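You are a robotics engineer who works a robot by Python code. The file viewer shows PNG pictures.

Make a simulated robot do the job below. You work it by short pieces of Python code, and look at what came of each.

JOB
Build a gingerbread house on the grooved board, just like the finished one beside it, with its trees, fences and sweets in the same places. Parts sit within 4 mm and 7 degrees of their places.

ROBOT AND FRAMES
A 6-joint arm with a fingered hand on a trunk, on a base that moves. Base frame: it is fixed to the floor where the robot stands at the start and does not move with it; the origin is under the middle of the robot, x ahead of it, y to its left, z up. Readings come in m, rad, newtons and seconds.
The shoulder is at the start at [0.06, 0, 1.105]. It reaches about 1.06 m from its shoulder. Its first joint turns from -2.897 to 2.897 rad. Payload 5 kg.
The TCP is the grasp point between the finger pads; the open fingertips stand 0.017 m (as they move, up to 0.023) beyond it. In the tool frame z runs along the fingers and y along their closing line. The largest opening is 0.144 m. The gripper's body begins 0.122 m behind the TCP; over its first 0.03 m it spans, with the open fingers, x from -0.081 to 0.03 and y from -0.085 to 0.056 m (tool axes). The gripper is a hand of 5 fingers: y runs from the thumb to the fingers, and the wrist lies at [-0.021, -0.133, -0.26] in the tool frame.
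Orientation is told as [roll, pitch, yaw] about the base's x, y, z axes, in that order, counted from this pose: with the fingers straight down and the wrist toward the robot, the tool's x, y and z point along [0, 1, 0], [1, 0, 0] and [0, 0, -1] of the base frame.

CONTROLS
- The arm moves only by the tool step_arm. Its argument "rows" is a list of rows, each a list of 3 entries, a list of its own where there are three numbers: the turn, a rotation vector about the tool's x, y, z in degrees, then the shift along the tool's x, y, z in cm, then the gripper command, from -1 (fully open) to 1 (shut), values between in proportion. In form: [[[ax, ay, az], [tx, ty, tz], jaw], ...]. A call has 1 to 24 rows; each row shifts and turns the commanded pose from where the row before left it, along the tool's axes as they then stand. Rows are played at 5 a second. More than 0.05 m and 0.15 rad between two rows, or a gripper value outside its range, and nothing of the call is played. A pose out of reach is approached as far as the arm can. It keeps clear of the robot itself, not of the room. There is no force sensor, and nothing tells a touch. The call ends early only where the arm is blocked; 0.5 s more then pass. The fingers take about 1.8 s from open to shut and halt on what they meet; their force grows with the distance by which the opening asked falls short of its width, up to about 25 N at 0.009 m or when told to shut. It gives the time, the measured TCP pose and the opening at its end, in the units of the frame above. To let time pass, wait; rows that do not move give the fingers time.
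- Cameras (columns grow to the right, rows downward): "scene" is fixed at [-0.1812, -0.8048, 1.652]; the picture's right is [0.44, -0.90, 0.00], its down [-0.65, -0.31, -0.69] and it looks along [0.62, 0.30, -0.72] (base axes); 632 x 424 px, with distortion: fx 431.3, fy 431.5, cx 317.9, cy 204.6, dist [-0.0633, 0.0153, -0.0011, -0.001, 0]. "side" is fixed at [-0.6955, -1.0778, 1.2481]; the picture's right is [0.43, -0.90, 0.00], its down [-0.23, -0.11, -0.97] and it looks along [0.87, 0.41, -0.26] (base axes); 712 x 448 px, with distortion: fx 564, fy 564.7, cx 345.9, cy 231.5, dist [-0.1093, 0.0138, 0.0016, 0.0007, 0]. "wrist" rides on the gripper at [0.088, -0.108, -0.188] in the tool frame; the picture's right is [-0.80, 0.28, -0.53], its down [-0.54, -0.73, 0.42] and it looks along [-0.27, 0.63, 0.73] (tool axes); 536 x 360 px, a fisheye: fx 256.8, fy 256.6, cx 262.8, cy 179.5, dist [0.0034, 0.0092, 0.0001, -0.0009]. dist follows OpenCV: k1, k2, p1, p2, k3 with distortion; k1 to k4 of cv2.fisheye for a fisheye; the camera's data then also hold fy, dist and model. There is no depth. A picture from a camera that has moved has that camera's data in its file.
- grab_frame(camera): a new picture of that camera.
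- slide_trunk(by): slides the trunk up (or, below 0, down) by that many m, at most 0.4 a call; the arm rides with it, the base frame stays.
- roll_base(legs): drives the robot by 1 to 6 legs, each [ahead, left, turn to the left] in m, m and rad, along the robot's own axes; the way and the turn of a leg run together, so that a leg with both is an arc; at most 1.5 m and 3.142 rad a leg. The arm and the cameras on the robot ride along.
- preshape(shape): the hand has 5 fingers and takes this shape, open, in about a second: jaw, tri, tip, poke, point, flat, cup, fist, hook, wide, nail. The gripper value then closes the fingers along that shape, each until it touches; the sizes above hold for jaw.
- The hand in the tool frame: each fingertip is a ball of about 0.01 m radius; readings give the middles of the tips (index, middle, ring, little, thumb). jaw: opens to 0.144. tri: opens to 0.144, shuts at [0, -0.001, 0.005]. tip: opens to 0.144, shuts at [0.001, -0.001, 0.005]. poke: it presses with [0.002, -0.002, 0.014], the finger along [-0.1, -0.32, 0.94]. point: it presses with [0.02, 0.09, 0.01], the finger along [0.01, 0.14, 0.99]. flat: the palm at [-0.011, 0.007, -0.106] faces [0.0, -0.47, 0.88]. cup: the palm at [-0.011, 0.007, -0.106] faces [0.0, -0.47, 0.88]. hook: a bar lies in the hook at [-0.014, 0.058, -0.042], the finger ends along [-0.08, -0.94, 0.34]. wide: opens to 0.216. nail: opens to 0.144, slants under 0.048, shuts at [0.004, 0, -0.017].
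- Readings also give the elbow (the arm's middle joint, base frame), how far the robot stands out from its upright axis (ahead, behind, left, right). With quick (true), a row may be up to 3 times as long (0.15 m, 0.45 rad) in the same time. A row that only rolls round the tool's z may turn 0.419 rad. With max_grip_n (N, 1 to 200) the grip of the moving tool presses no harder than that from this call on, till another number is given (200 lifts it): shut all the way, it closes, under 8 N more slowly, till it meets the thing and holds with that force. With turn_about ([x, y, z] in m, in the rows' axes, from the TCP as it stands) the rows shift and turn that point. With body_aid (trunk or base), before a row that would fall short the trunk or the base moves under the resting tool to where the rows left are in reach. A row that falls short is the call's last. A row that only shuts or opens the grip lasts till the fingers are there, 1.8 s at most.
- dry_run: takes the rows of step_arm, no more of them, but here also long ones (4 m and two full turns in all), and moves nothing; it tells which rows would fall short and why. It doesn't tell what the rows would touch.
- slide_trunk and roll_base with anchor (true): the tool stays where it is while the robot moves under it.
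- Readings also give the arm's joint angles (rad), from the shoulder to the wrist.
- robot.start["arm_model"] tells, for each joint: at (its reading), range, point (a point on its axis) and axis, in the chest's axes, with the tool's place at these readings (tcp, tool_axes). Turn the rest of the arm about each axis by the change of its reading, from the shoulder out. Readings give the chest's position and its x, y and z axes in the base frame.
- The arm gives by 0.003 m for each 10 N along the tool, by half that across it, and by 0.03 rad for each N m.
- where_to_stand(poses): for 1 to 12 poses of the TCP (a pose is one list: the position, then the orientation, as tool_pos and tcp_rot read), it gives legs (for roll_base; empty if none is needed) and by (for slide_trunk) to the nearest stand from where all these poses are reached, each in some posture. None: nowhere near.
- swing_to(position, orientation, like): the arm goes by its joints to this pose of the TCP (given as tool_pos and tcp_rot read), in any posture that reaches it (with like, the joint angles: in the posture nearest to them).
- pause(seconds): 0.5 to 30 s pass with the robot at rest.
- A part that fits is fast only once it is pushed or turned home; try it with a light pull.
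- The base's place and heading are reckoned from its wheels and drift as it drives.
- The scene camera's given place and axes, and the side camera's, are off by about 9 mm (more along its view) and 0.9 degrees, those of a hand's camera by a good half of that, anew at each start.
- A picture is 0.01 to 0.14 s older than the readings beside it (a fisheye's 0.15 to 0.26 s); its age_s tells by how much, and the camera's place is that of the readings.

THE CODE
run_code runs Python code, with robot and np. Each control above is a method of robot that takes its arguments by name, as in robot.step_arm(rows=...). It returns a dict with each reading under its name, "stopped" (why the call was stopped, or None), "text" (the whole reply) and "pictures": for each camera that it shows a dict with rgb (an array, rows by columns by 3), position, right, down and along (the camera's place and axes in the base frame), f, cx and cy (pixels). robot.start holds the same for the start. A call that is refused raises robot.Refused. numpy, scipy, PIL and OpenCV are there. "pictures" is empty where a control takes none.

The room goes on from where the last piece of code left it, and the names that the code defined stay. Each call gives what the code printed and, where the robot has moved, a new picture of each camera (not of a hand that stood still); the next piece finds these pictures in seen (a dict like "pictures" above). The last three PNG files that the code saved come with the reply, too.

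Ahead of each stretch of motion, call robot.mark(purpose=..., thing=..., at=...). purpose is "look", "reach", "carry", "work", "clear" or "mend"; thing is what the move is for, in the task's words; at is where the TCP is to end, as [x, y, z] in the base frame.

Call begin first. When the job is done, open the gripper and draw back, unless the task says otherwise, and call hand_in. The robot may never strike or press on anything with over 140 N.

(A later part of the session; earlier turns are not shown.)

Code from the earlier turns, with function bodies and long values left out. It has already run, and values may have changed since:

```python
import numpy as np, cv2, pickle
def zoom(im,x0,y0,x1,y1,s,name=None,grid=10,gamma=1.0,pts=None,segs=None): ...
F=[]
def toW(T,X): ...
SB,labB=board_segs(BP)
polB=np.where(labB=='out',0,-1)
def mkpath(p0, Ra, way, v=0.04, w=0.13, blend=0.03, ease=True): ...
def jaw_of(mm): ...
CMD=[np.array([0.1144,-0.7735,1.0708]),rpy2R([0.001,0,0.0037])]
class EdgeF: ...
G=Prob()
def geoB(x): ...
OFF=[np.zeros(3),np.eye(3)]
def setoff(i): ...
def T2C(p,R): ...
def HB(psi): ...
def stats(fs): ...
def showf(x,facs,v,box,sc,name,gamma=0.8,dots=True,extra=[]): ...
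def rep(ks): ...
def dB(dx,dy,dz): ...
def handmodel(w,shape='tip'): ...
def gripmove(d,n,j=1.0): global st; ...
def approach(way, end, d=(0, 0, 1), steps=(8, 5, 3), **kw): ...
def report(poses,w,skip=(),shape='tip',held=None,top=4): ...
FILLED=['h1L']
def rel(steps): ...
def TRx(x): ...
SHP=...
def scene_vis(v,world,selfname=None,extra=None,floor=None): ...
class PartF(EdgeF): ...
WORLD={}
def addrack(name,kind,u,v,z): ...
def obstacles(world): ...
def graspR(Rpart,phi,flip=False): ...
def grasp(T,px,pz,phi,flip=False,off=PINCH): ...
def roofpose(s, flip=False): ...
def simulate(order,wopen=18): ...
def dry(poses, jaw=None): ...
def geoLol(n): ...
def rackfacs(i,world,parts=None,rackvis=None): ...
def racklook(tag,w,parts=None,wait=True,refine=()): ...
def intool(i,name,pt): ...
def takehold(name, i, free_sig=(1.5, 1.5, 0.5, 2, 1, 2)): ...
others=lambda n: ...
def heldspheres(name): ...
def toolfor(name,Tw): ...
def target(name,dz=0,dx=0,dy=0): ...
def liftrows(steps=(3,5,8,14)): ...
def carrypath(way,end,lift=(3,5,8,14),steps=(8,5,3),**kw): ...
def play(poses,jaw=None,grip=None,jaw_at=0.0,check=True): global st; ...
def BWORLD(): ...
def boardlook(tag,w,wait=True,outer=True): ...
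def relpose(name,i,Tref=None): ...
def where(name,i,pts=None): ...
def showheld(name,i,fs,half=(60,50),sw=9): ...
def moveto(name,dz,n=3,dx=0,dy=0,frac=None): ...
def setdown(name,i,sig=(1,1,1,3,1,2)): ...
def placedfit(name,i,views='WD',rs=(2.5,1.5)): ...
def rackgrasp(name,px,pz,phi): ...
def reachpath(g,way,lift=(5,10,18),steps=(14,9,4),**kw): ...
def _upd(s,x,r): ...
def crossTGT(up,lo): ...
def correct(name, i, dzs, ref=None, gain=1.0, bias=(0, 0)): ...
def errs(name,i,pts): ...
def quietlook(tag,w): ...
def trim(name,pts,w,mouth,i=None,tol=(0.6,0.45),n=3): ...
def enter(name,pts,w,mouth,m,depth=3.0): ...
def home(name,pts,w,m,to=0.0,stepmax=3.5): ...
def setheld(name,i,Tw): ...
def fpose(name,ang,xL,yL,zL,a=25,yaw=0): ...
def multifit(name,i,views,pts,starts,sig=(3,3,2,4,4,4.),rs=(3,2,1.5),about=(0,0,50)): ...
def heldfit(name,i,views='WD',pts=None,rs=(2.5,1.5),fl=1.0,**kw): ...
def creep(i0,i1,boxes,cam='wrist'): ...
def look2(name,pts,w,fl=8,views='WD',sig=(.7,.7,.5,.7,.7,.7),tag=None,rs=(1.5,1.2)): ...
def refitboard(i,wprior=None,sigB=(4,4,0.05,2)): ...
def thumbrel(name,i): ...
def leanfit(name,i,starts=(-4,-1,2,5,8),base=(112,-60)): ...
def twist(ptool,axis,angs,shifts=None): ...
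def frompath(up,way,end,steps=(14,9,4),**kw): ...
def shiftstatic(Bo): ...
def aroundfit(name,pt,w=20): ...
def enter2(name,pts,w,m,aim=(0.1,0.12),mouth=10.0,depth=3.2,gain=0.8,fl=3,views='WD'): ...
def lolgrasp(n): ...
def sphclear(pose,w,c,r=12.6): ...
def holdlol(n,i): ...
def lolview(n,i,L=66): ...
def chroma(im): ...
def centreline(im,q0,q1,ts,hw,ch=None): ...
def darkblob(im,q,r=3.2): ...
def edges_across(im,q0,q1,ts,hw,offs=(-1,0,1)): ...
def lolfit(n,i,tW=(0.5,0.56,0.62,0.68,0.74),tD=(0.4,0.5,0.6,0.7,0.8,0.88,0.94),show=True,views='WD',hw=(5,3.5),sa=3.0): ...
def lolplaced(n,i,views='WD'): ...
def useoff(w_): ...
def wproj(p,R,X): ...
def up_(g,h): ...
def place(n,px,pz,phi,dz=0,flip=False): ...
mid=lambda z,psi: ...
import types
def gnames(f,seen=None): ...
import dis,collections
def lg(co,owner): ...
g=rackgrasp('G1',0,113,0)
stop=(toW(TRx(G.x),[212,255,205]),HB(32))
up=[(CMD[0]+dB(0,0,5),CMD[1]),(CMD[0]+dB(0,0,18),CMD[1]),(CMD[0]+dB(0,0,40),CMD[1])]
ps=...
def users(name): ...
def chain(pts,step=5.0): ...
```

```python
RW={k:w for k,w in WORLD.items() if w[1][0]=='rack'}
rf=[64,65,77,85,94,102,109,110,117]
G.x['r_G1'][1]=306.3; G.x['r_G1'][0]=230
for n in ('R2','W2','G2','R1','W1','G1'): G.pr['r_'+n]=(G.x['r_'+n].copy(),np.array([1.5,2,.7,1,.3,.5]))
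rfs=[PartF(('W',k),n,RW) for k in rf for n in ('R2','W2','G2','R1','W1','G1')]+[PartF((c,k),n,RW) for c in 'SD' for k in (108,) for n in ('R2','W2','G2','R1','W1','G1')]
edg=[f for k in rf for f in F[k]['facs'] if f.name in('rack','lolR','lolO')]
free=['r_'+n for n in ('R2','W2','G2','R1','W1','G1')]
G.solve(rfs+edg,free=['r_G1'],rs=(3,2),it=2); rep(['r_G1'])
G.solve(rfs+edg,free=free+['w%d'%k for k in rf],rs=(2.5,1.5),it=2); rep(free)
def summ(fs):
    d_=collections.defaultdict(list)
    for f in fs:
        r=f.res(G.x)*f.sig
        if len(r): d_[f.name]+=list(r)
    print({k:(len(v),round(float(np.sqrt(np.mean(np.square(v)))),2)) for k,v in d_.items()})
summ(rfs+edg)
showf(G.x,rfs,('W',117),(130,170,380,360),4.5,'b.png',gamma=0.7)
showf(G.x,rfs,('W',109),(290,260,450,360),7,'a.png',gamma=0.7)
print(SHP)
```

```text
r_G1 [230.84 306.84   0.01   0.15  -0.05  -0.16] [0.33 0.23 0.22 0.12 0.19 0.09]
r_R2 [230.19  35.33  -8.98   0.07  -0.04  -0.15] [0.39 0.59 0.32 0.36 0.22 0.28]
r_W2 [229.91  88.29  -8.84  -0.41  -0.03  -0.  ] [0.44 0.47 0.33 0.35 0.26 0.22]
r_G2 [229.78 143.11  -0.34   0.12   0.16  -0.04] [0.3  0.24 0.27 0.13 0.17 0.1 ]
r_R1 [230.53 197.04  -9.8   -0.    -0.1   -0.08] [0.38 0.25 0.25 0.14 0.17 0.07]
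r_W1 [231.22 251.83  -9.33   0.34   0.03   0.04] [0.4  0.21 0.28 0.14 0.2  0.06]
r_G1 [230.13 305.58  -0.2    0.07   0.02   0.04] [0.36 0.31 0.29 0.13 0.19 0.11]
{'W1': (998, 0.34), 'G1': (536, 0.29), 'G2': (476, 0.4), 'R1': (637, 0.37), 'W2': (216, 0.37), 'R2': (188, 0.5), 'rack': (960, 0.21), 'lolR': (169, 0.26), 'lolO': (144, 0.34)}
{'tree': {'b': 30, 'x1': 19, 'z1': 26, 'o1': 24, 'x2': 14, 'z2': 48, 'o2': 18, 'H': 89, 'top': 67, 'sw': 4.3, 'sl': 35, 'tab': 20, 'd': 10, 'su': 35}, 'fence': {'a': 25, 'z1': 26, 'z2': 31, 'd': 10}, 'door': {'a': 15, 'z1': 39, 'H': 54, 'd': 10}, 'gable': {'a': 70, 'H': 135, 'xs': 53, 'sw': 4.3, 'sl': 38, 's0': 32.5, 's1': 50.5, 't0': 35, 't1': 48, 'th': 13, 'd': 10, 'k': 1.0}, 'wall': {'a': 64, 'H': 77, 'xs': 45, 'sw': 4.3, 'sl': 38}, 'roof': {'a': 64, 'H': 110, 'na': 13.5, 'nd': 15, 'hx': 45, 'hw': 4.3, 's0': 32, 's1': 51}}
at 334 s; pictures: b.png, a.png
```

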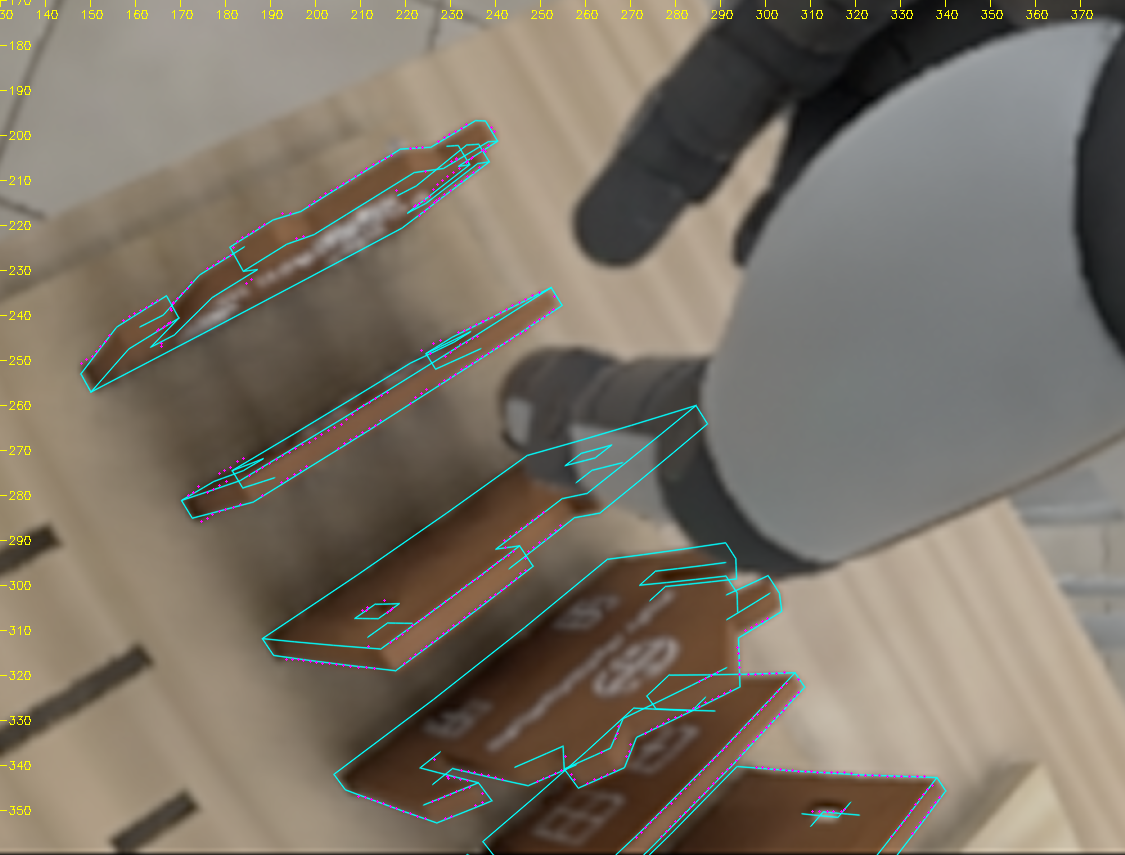

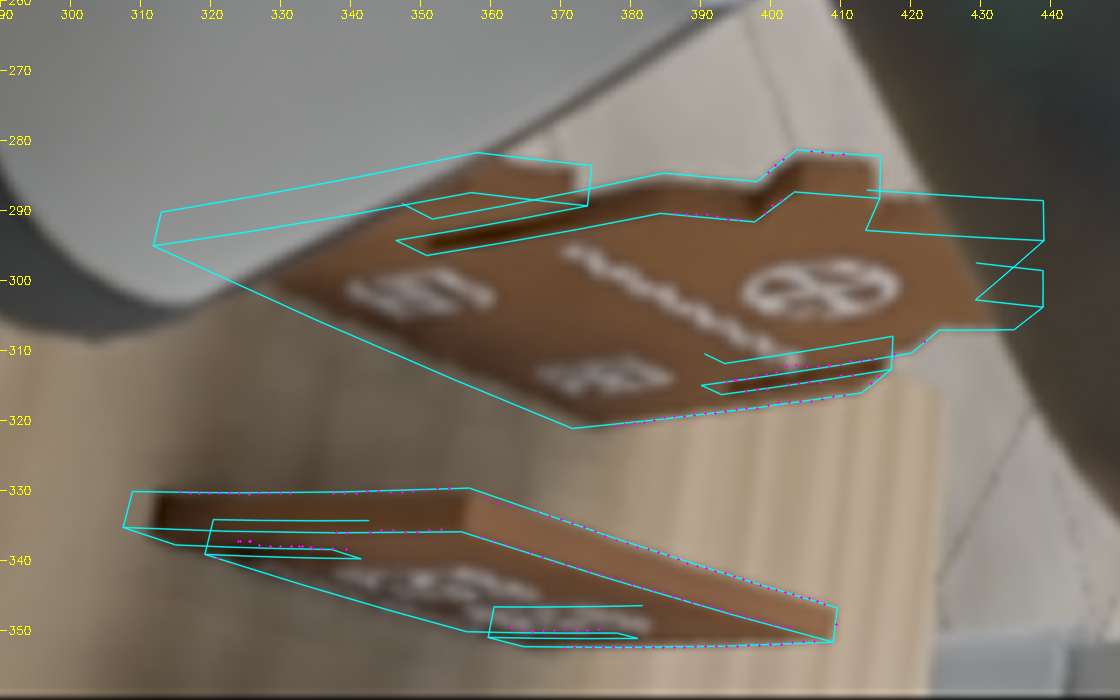

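```python
OBS=obstacles(WORLD); useoff('R'); OFF[0]=np.array([0.8,2.0,-3.0])*1e-3
g=rackgrasp('G1',0,113,0)
ps=approach([],T2C(*g),steps=(20,15,9,4),v=0.047,w=0.149); report(ps,21,top=5)
if dry(ps):
    play(ps)
    i,e=aroundfit('G1',[0,0,113],21)
```

```text
12 rows err 0.0 smin 0.073 step 0.24 q [-0.22  0.61  0.    1.11  0.23  1.32 -1.57] [(7.2, 'G1', 'thumb', 28), (45.8, 'W1', 'thumb', 35), (70.4, 'R1', 'thumb', 35), (105.0, 'G2', 'thumb', 35), (105.0, 'rack', 'thumb', 35)]
every row is in reach
t 337.2 rows 12 read-cmd mm [-0.6  1.3 -1.8] deg [-0.16  0.06 -0.24] width 19.8 trunk [-0.364, 0.226]
w118 [ 0.46 -0.18  0.43 -0.05  0.03  0.01] [0.15 0.1  0.23 0.09 0.08 0.07]
true-cmd [-0.39  0.95 -1.06] [-0.27  0.02 -0.25]
r_G1 [229.58 305.19  -0.11  -0.09   0.41   0.08] [0.29 0.75 0.45 0.34 0.2  0.33]
[(('W', 118), 'G1', 114, 0.2)]
off [-1.04  1.21  1.86]
at 338 s; pictures: scene, wrist, side, a.png
```

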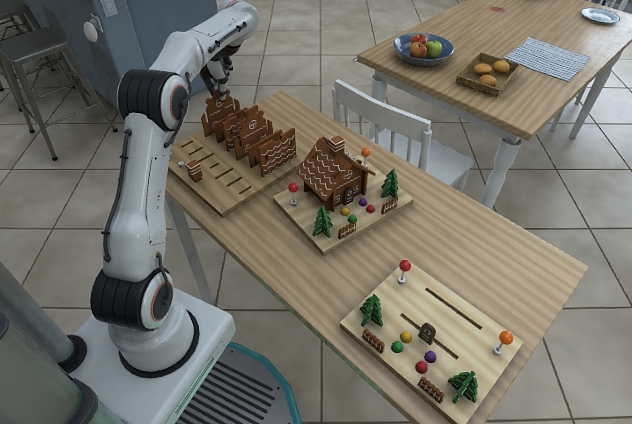

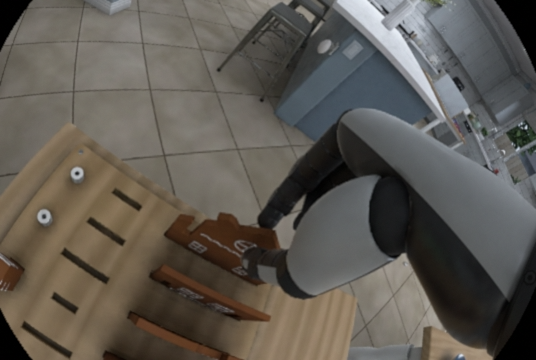

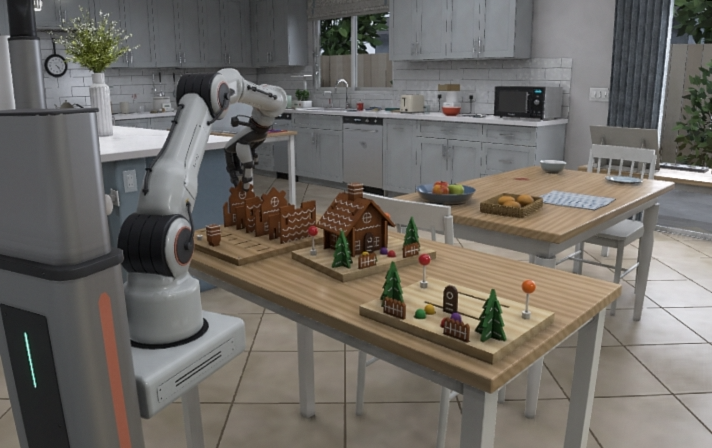

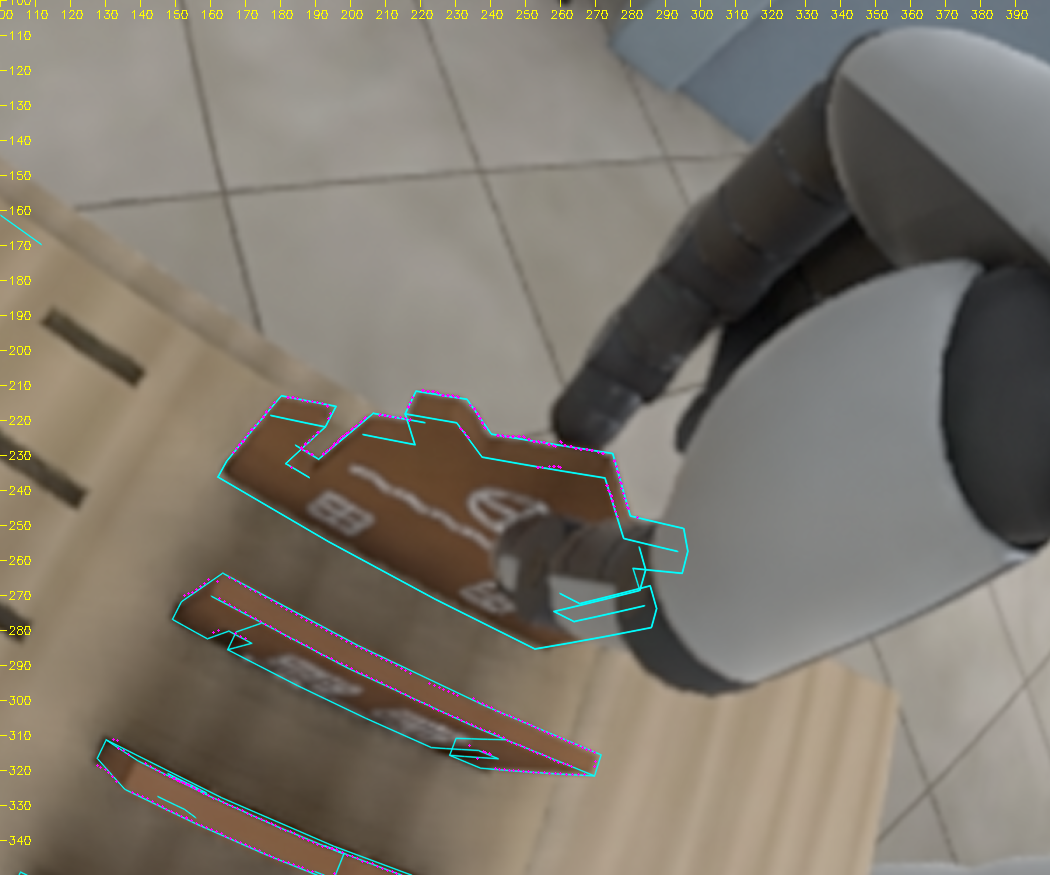

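```python
d=CMD[1]@np.array([-1.0,0.7,1.0])*1e-3
gripmove(d,16)
i=racklook('gripG1',4,others('G1')); fs=takehold('G1',i); showf(G.x,fs,('W',i),(150,195,310,300),6.5,'a.png',gamma=0.6)
OBS=obstacles(WORLD); useoff('B')
e=T2C(*toolfor('G1',target('G1',26)))
RK_=lambda u,v,z:toW(TRx(G.x),[u,v,z])
way=[(RK_(215,303,113+85),CMD[1]),(RK_(140,240,113+165),HB(84)),(np.array([0.51,-0.38,1.135]),HB(55)),(np.array([0.45,-0.66,1.11]),HB(20)),(e[0]+[0.008,0.025,0.08],HB(2)@(HB(0).T@e[1]))]
ps=carrypath(way,e,lift=(3,5,8,14),v=0.042); report(ps,4,held=heldspheres('G1'),top=8); dry(ps); print(e[0])
```

```text
t 339.1 width 5.4 None tips [[1.3, 10.6, 4.3], [-12.0, -5.2, -71.1], [0.0, -12.2, 4.5]] read-cmd [-0.1  1.7 -1.9]
w119 [ 0.28 -1.16  0.31  0.    0.08 -0.11] [0.33 0.16 0.39 0.11 0.11 0.08]
true-cmd [-0.19  1.44 -1.05] [-0.15  0.06 -0.29]
r_G1 [229.44 305.06   0.05  -1.57   0.54   0.32] [0.29 0.42 0.46 0.26 0.21 0.21]
[(('W', 119), 'G1', 122, 0.24)]
h_G1 [  1.9084  -1.8385 118.6997] [-1.41  0.53  0.6 ]
34 rows err 0.0 smin 0.075 step 0.11 q [ 1.24  0.3   0.    1.51  0.32  1.13 -1.47] [(-11.9, 'rack', 'held', 0), (5.9, 'table', 'held', 0), (13.1, 'board', 'held', 101), (21.1, 'lolR', 'held', 85), (28.7, 'G2', 'held', 31), (32.2, 'W1', 'held', 19), (36.0, 'lolO', 'held', 92), (40.6, 'sock1', 'held', 101)]
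every row is in reach
[ 0.3876 -0.8551  0.9663]
at 340 s; pictures: scene, wrist, side, a.png
```

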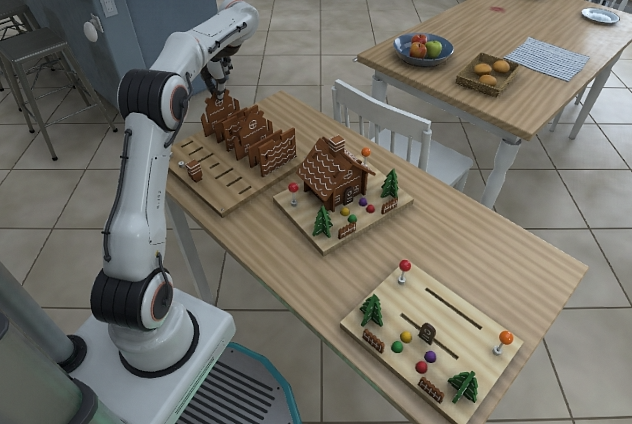

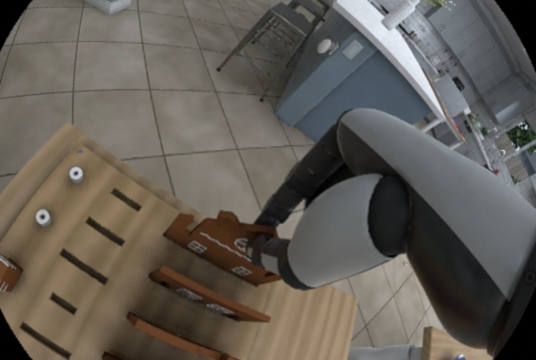

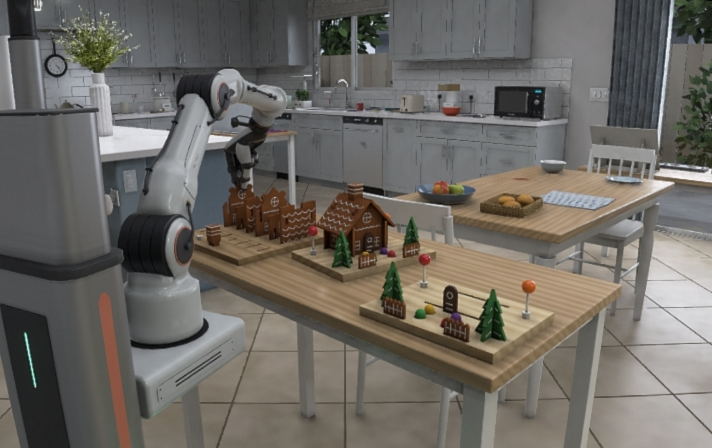

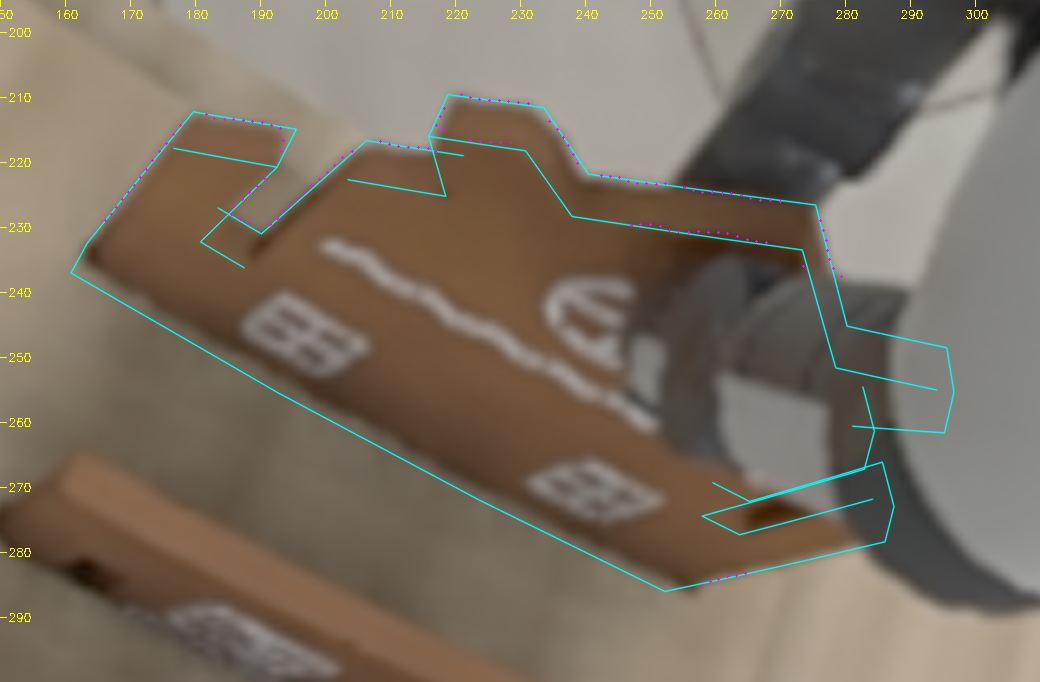

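```python
way[-1]=(e[0]+[0.008,0.012,0.09],HB(2)@(HB(0).T@e[1]))
ps=carrypath(way,e,lift=(3,5,8,14),v=0.042); report(ps,4,held=heldspheres('G1'),top=6)
PTSG=[[-70,0,-10],[70,0,-10]]
robot.mark(purpose='carry',thing='back gable',at=list(toolfor('G1',target('G1',0))[0]))
play(ps)
i=boardlook('G1over',4)
fs=multifit('G1',i,'WD',PTSG,[(0,0,0,rx,ry,0) for rx in (-2,0,2) for ry in (-2,0,2)],about=(0,0,113),sig=(2,2,1.5,2,2,2)); showheld('G1',i,fs)
```

```text
34 rows err 0.0 smin 0.075 step 0.11 q [ 1.24  0.3   0.    1.51  0.32  1.13 -1.47] [(-11.9, 'rack', 'held', 0), (5.9, 'table', 'held', 0), (13.1, 'board', 'held', 101), (28.7, 'G2', 'held', 31), (32.3, 'W1', 'held', 19), (32.7, 'lolR', 'held', 87)]
t 348.0 rows 34 read-cmd mm [ 0.1  1.5 -1.7] deg [-0.1  -0.29  0.14] width 5.4 trunk [-0.364, 0.226]
w120 [-0.06  0.52 -0.46  0.03  0.06 -0.  ] [0.3  0.36 0.24 0.12 0.11 0.05]
[(('W', 120), 'board', 303, 0.18)]
true-cmd [ 0.37  2.18 -1.53] [-0.06 -0.21  0.16]
306.6 [  2.2  -6.2 117.7  -2.2   0.    2. ] (0, 0, 0, 0, -2, 0)
305.5 [  2.3  -6.2 117.7  -2.2   0.1   2. ] (0, 0, 0, 0, 0, 0)
303.8 [  2.3  -6.2 117.7  -2.2   0.1   2. ] (0, 0, 0, 0, 2, 0)
297.5 [  2.3  -6.5 117.7  -2.3   0.1   1.8] (0, 0, 0, -2, 0, 0)
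h_G1 [  2.26  -6.22 117.68  -2.22   0.05   2.  ] [0.15 0.14 0.21 0.09 0.12 0.12]
[(('W', 120), 'G1', 222, 0.45), (('D', 120), 'G1', 157, 0.27)]
G1 origin vs target [-0.68 -4.09 26.06] rot deg [-2.    0.06  2.16]
  pts-target [[-0.63, -7.08, 26.19], [-0.73, -1.8, 25.95]]
at 348 s; pictures: scene, wrist, side, a.png, b.png
```

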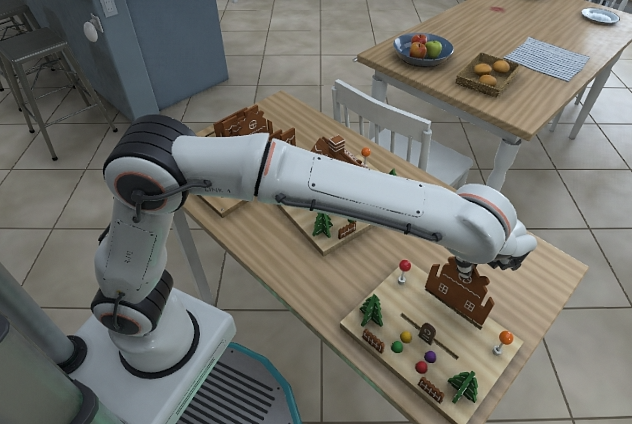

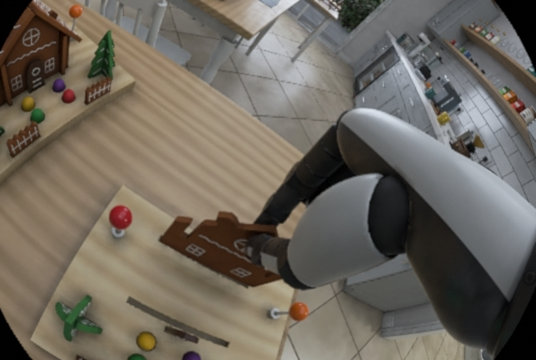

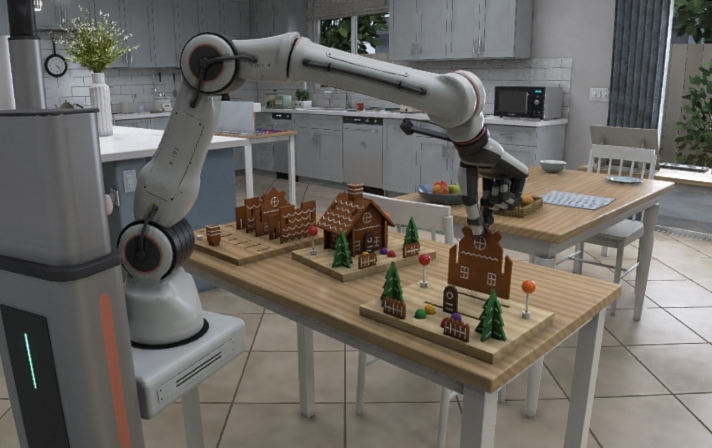

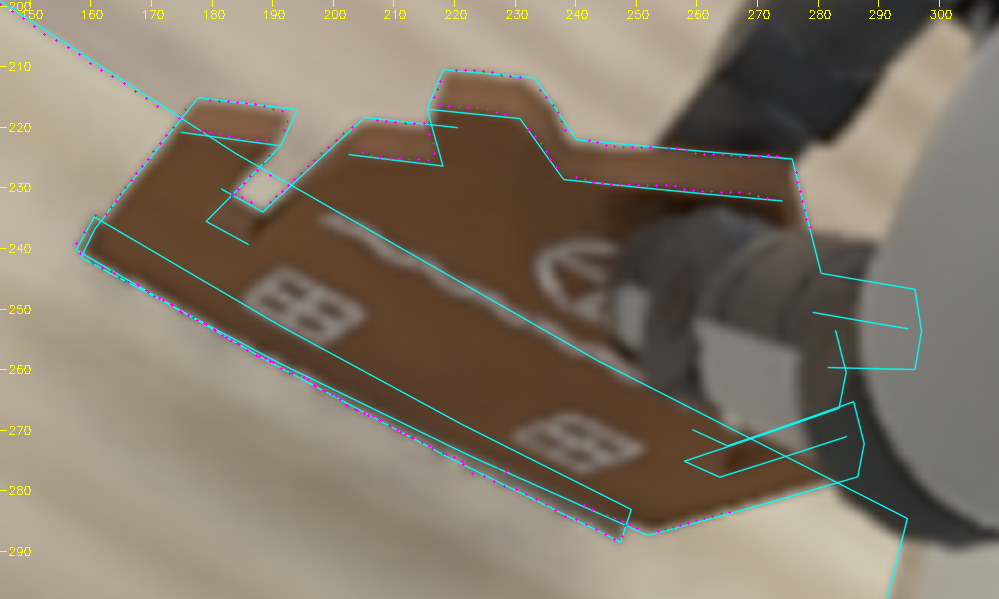

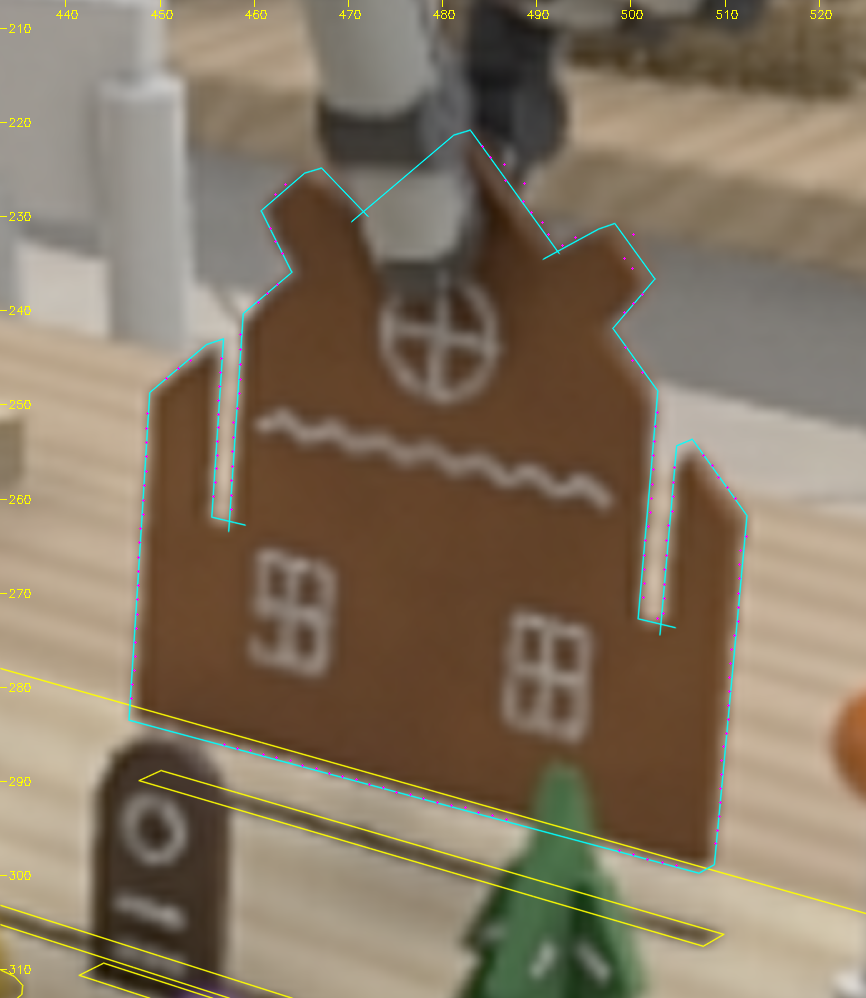

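```python
FILLED.append('gb')
def reboard(i):
    v=('W',i); W=BWORLD()
    fs=[EdgeF(v,['B','bd'],geoB,scene_vis(v,W,None,lambda X,uv,idx:~np.isin(labB[idx],FILLED)),pol=polB,name='board')]
    G.solve(fs,free=['w%d'%i],rs=(2,1.5),it=2); F[i]['facs']=fs; rep(['w%d'%i]); stats(fs); setoff(i)
reboard(i)
G.pr['h_G1']=(G.x['h_G1'].copy(),np.array([1,1,1,1,1,1.]))
fs=heldfit('G1',i,'WDS',PTSG,rs=(2,1.5))
print(G.pr['s_gable'][1]); sg0=G.x['s_gable'].copy()
gf=[f for f in rfs if f.name in('G1','G2') and f.v[1] in (85,102,109,110,117,64,65,94)]
print(np.round(sg0,1))
G.solve(fs,free=['h_G1','s_gable'],rs=(1.5,1.2)); rep(['h_G1','s_gable']); stats(fs); where('G1',i,PTSG); sg1=G.x['s_gable'].copy()
showheld('G1',i,fs)
```

```text
w120 [-0.03  0.56 -0.39  0.02  0.06  0.01] [0.3  0.36 0.26 0.12 0.11 0.06]
[(('W', 120), 'board', 249, 0.17)]
true-cmd [ 0.39  2.22 -1.46] [-0.07 -0.21  0.18]
h_G1 [  2.21  -6.38 117.81  -2.33   0.05   1.92] [0.14 0.14 0.2  0.08 0.11 0.12]
[(('W', 120), 'G1', 232, 0.52), (('D', 120), 'G1', 157, 0.3), (('S', 120), 'G1', 126, 0.41)]
G1 origin vs target [-0.66 -4.22 26.01] rot deg [-2.11  0.05  2.1 ]
  pts-target [[-0.61, -7.15, 26.12], [-0.71, -2.03, 25.91]]
[2.   2.   2.   0.4  2.   2.   2.   2.   2.   2.   2.   0.03]
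[ 69.8 135.2  51.9   4.3  38.7  32.1  51.2  34.6  48.7  14.6  10.    1. ]
h_G1 [  2.14  -6.36 117.45  -2.28   0.02   1.92] [0.15 0.17 0.77 0.14 0.12 0.13]
s_gable [ 69.78 134.98  52.09   4.16  39.22  32.31  52.02  34.5   48.17  14.94  10.32   1.  ] [0.13 0.84 0.12 0.11 0.96 0.75 0.73 0.75 0.42 0.32 0.8  0.01]
[(('W', 120), 'G1', 224, 0.42), (('D', 120), 'G1', 156, 0.23), (('S', 120), 'G1', 124, 0.33)]
G1 origin vs target [-0.59 -4.21 26.36] rot deg [-2.06  0.02  2.1 ]
  pts-target [[-0.54, -7.13, 26.44], [-0.63, -2.01, 26.3]]
at 348 s; pictures: a.png, b.png, c.png
```

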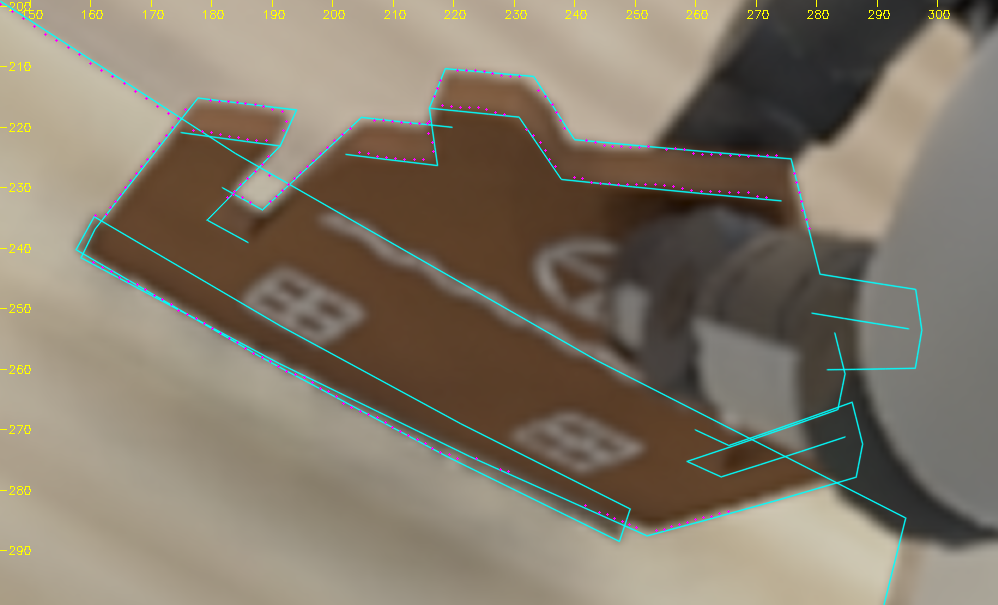

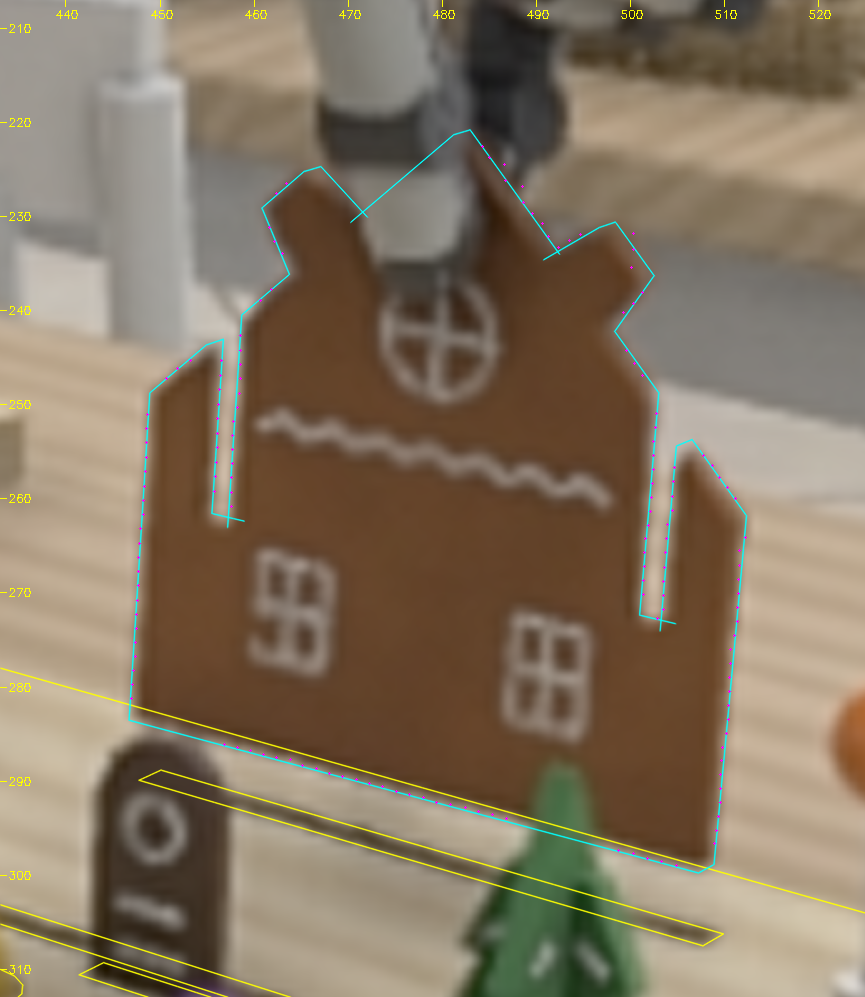

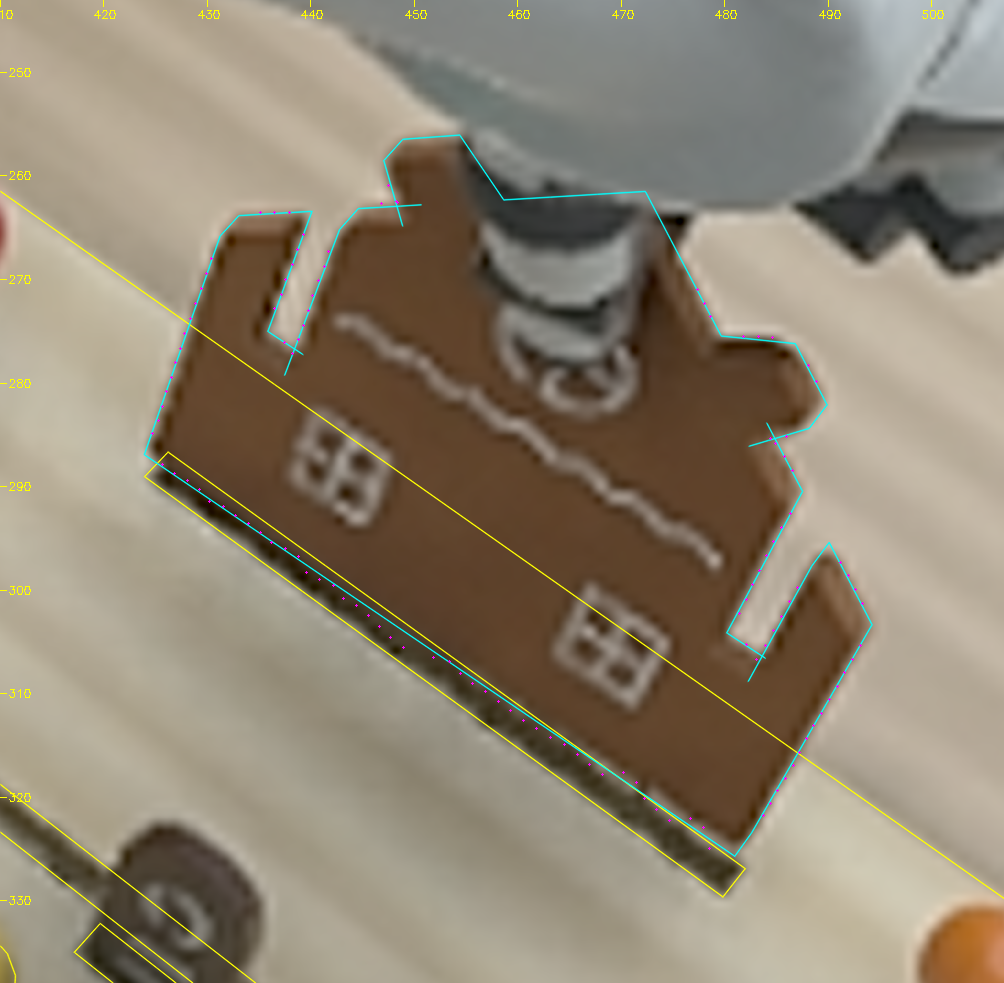

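```python
G.x['s_gable'][[1,10]]=[135,10]; G.pr['s_gable']=(G.x['s_gable'].copy(),G.pr['s_gable'][1])
G.solve(fs,free=['h_G1','th'],rs=(1.5,1.2)); rep(['h_G1','th']); stats(fs); where('G1',i,PTSG); th_fit=G.x['th'].copy(); print(G.pr['th'])
G.x['th'][:]=7.0; G.solve(fs,free=['h_G1'],rs=(1.5,1.2)); where('G1',i,PTSG)
moveto('G1',14.0,4)
i,m=look2('G1',PTSG,4,fl=7,views='WDS',sig=(1,1,.5,.7,.7,.7),rs=(2,1.5,1.2)); showheld('G1',i,F[i]['hf'])
```

```text
h_G1 [  2.17  -6.49 117.55  -2.44   0.04   1.96] [0.14 0.14 0.19 0.09 0.11 0.11]
th [6.55] [0.16]
[(('W', 120), 'G1', 223, 0.41), (('D', 120), 'G1', 157, 0.23), (('S', 120), 'G1', 124, 0.36)]
G1 origin vs target [-0.62 -4.34 26.26] rot deg [-2.22  0.04  2.14]
  pts-target [[-0.57, -7.34, 26.36], [-0.67, -2.11, 26.17]]
(array([6.]), array([0.4]))
G1 origin vs target [-0.61 -4.27 26.21] rot deg [-2.14  0.05  2.1 ]
  pts-target [[-0.56, -7.21, 26.33], [-0.66, -2.08, 26.11]]
t 349.5 rows 4 read-cmd mm [-1.2  1.9  0.3] deg [-0.27 -0.08 -0.  ] width 5.4 trunk [-0.364, 0.226]
121 G1 err [[0.97, -0.32, 15.32], [0.97, -0.92, 15.72]] rot [-0.  -0.2 -0.2] h [  2.3  -6.4 117.6  -2.3   0.1   1.9] [('W', 172, 0.23), ('D', 124, 0.22), ('S', 65, 0.15)]
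at 350 s; pictures: scene, wrist, side, a.png, b.png, c.png
```

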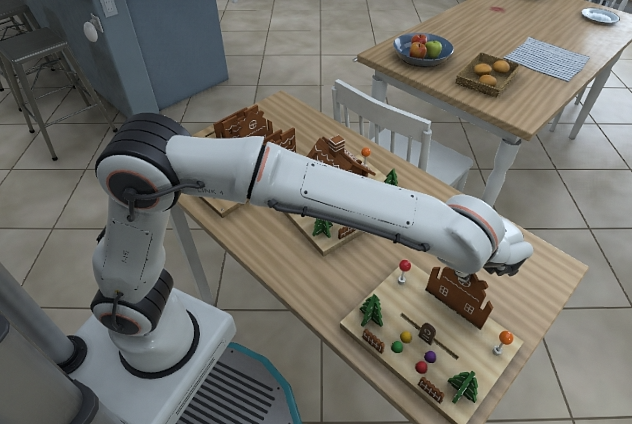

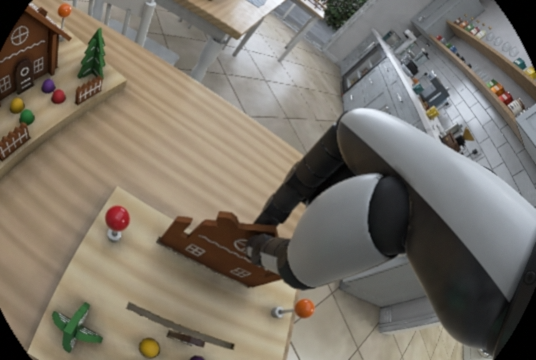

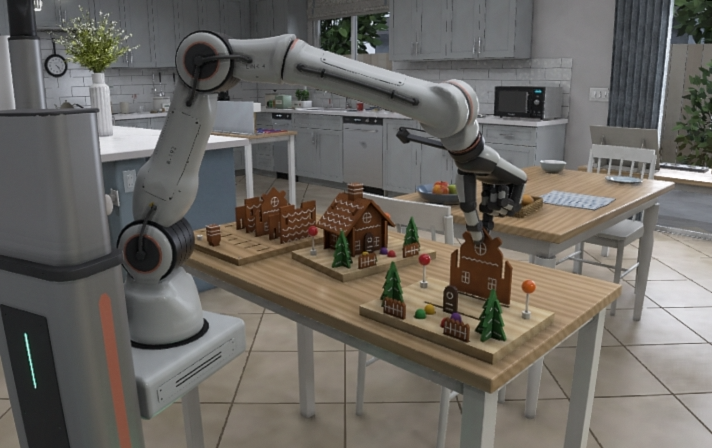

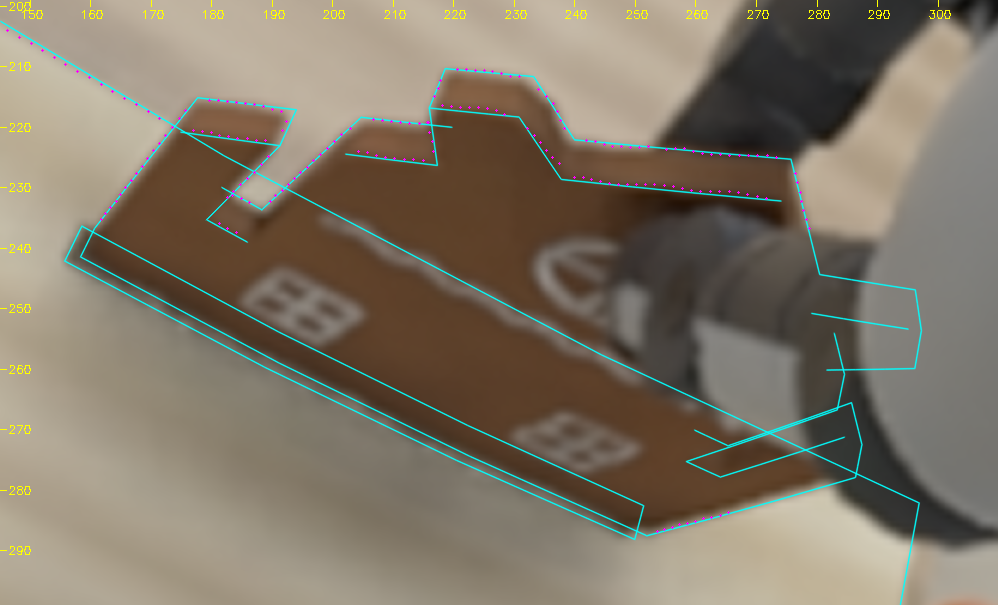

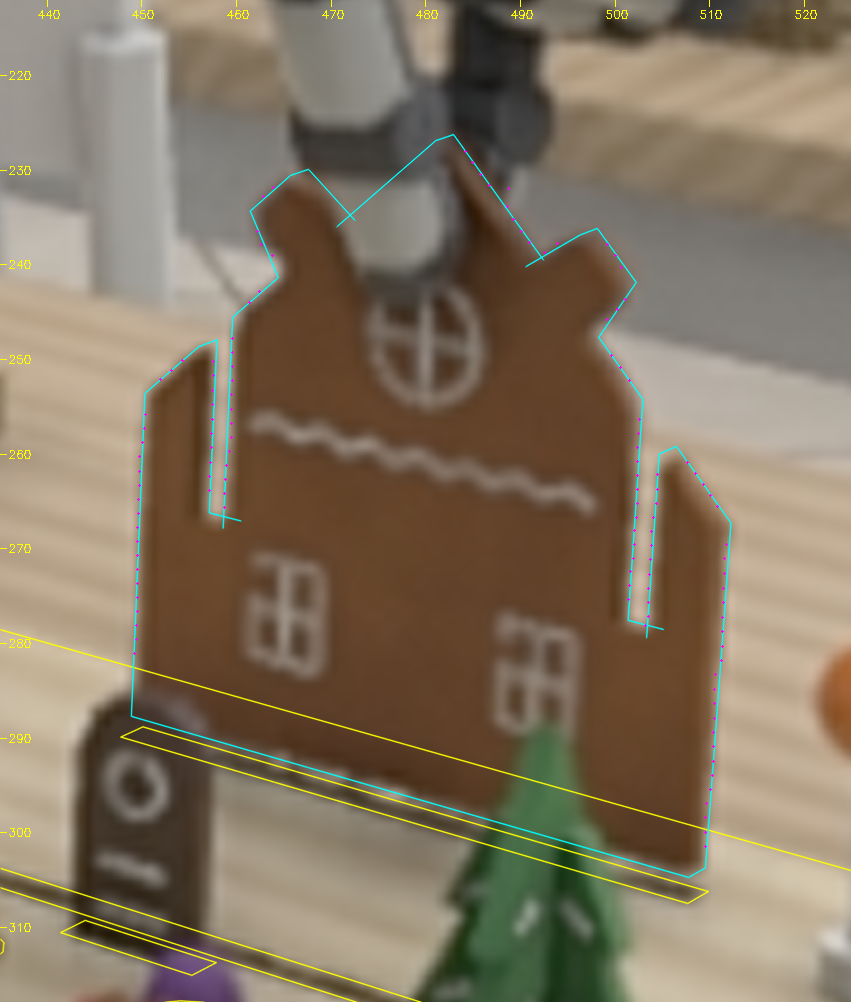

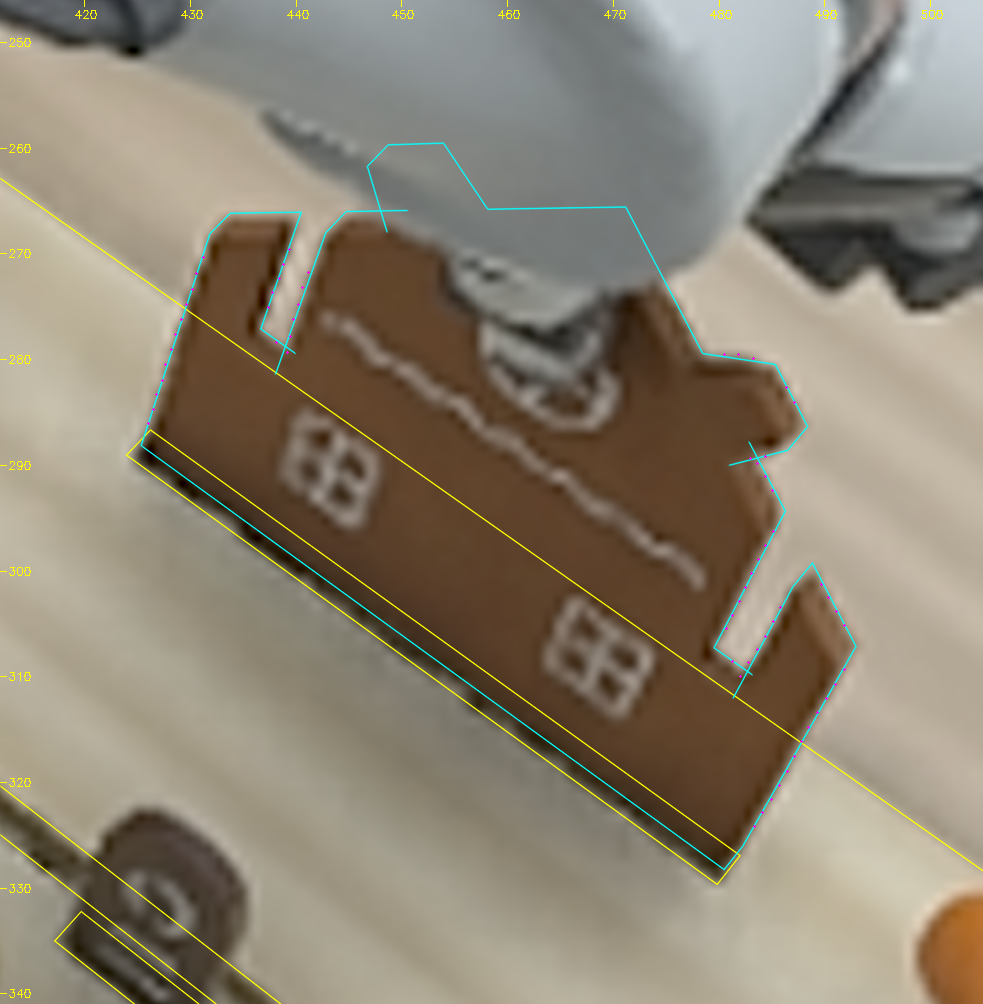

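```python
TSG=(.5,.5,.3,.3,.3,.3)
moveto('G1',11.6,2,frac=(1,1))
i,m=look2('G1',PTSG,4,fl=6,views='WDS',sig=TSG); showheld('G1',i,[f for f in F[i]['hf'] if f.v[0]=='W'])
```

```text
t 350.8 rows 2 read-cmd mm [-0.9  1.2 -0.6] deg [-0.39  0.07  0.16] width 5.4 trunk [-0.364, 0.226]
122 G1 err [[0.61, -0.47, 11.04], [0.61, 0.22, 11.25]] rot [-0.1 -0.1  0.3] h [  2.4  -6.5 117.4  -2.3   0.1   1.9] [('W', 168, 0.23), ('D', 122, 0.2), ('S', 65, 0.22)]
at 351 s; pictures: scene, wrist, side, a.png
```

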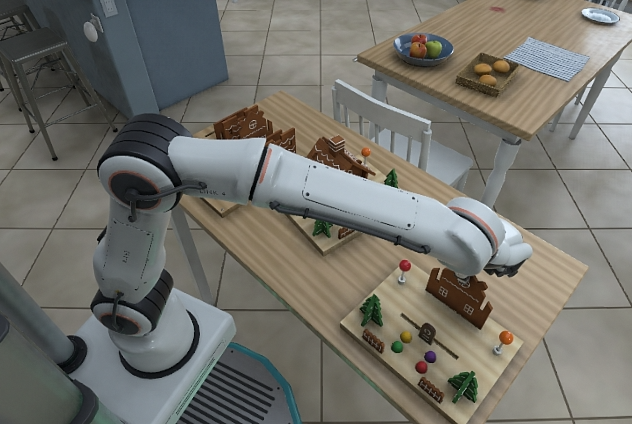

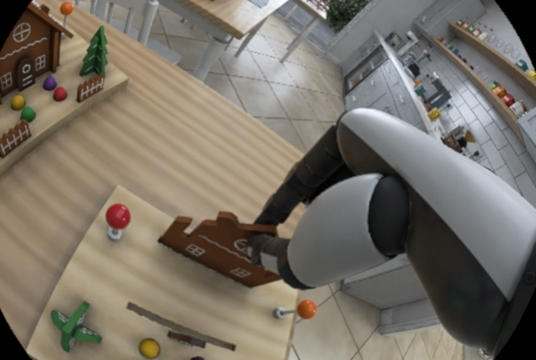

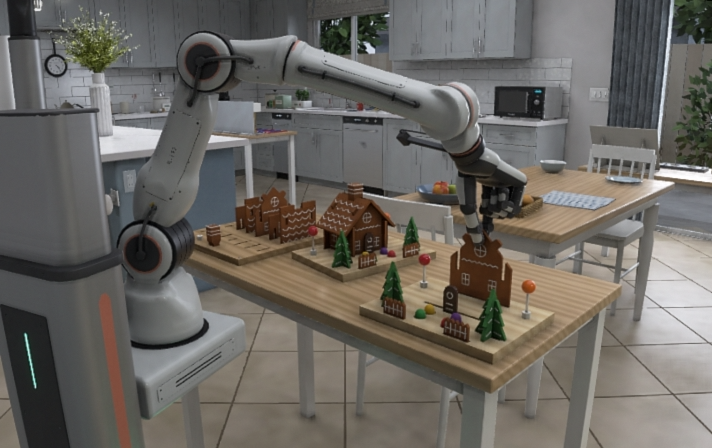

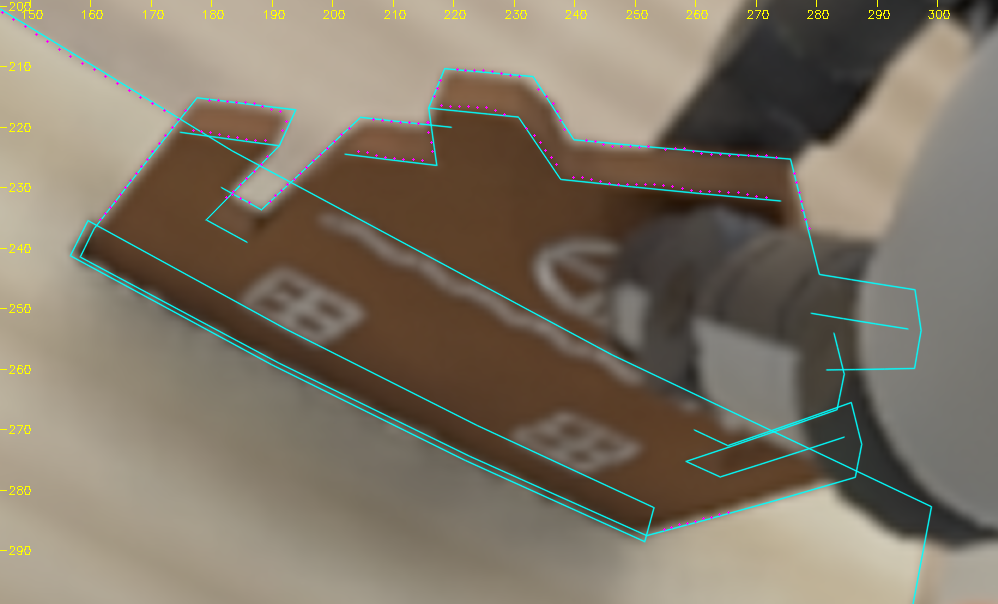

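```python
rel([(-0.5,0.2,z) for z in (-0.9,-2.6,-4.4)])
i,m=look2('G1',PTSG,4,fl=3,views='WDS',sig=(1,1,.5,.7,.7,.7),rs=(2,1.5,1.2)); showheld('G1',i,[f for f in F[i]['hf'] if f.v[0]=='W']); print(G.x['w%d'%i])
```

```text
t 352.4 rows 3 read-cmd mm [-0.6  2.1  1.1] deg [-0.19  0.11  0.28] width 5.4 trunk [-0.364, 0.226]
123 G1 err [[0.12, 0.24, 7.21], [0.12, 0.42, 7.4]] rot [-0.2 -0.1  0.1] h [  2.4  -6.6 117.4  -2.4   0.1   1.7] [('W', 168, 0.24), ('D', 120, 0.2), ('S', 64, 0.13)]
[ 0.5474 -0.1968 -0.3658  0.0087  0.0433 -0.0294]
at 353 s; pictures: scene, wrist, side, a.png
```

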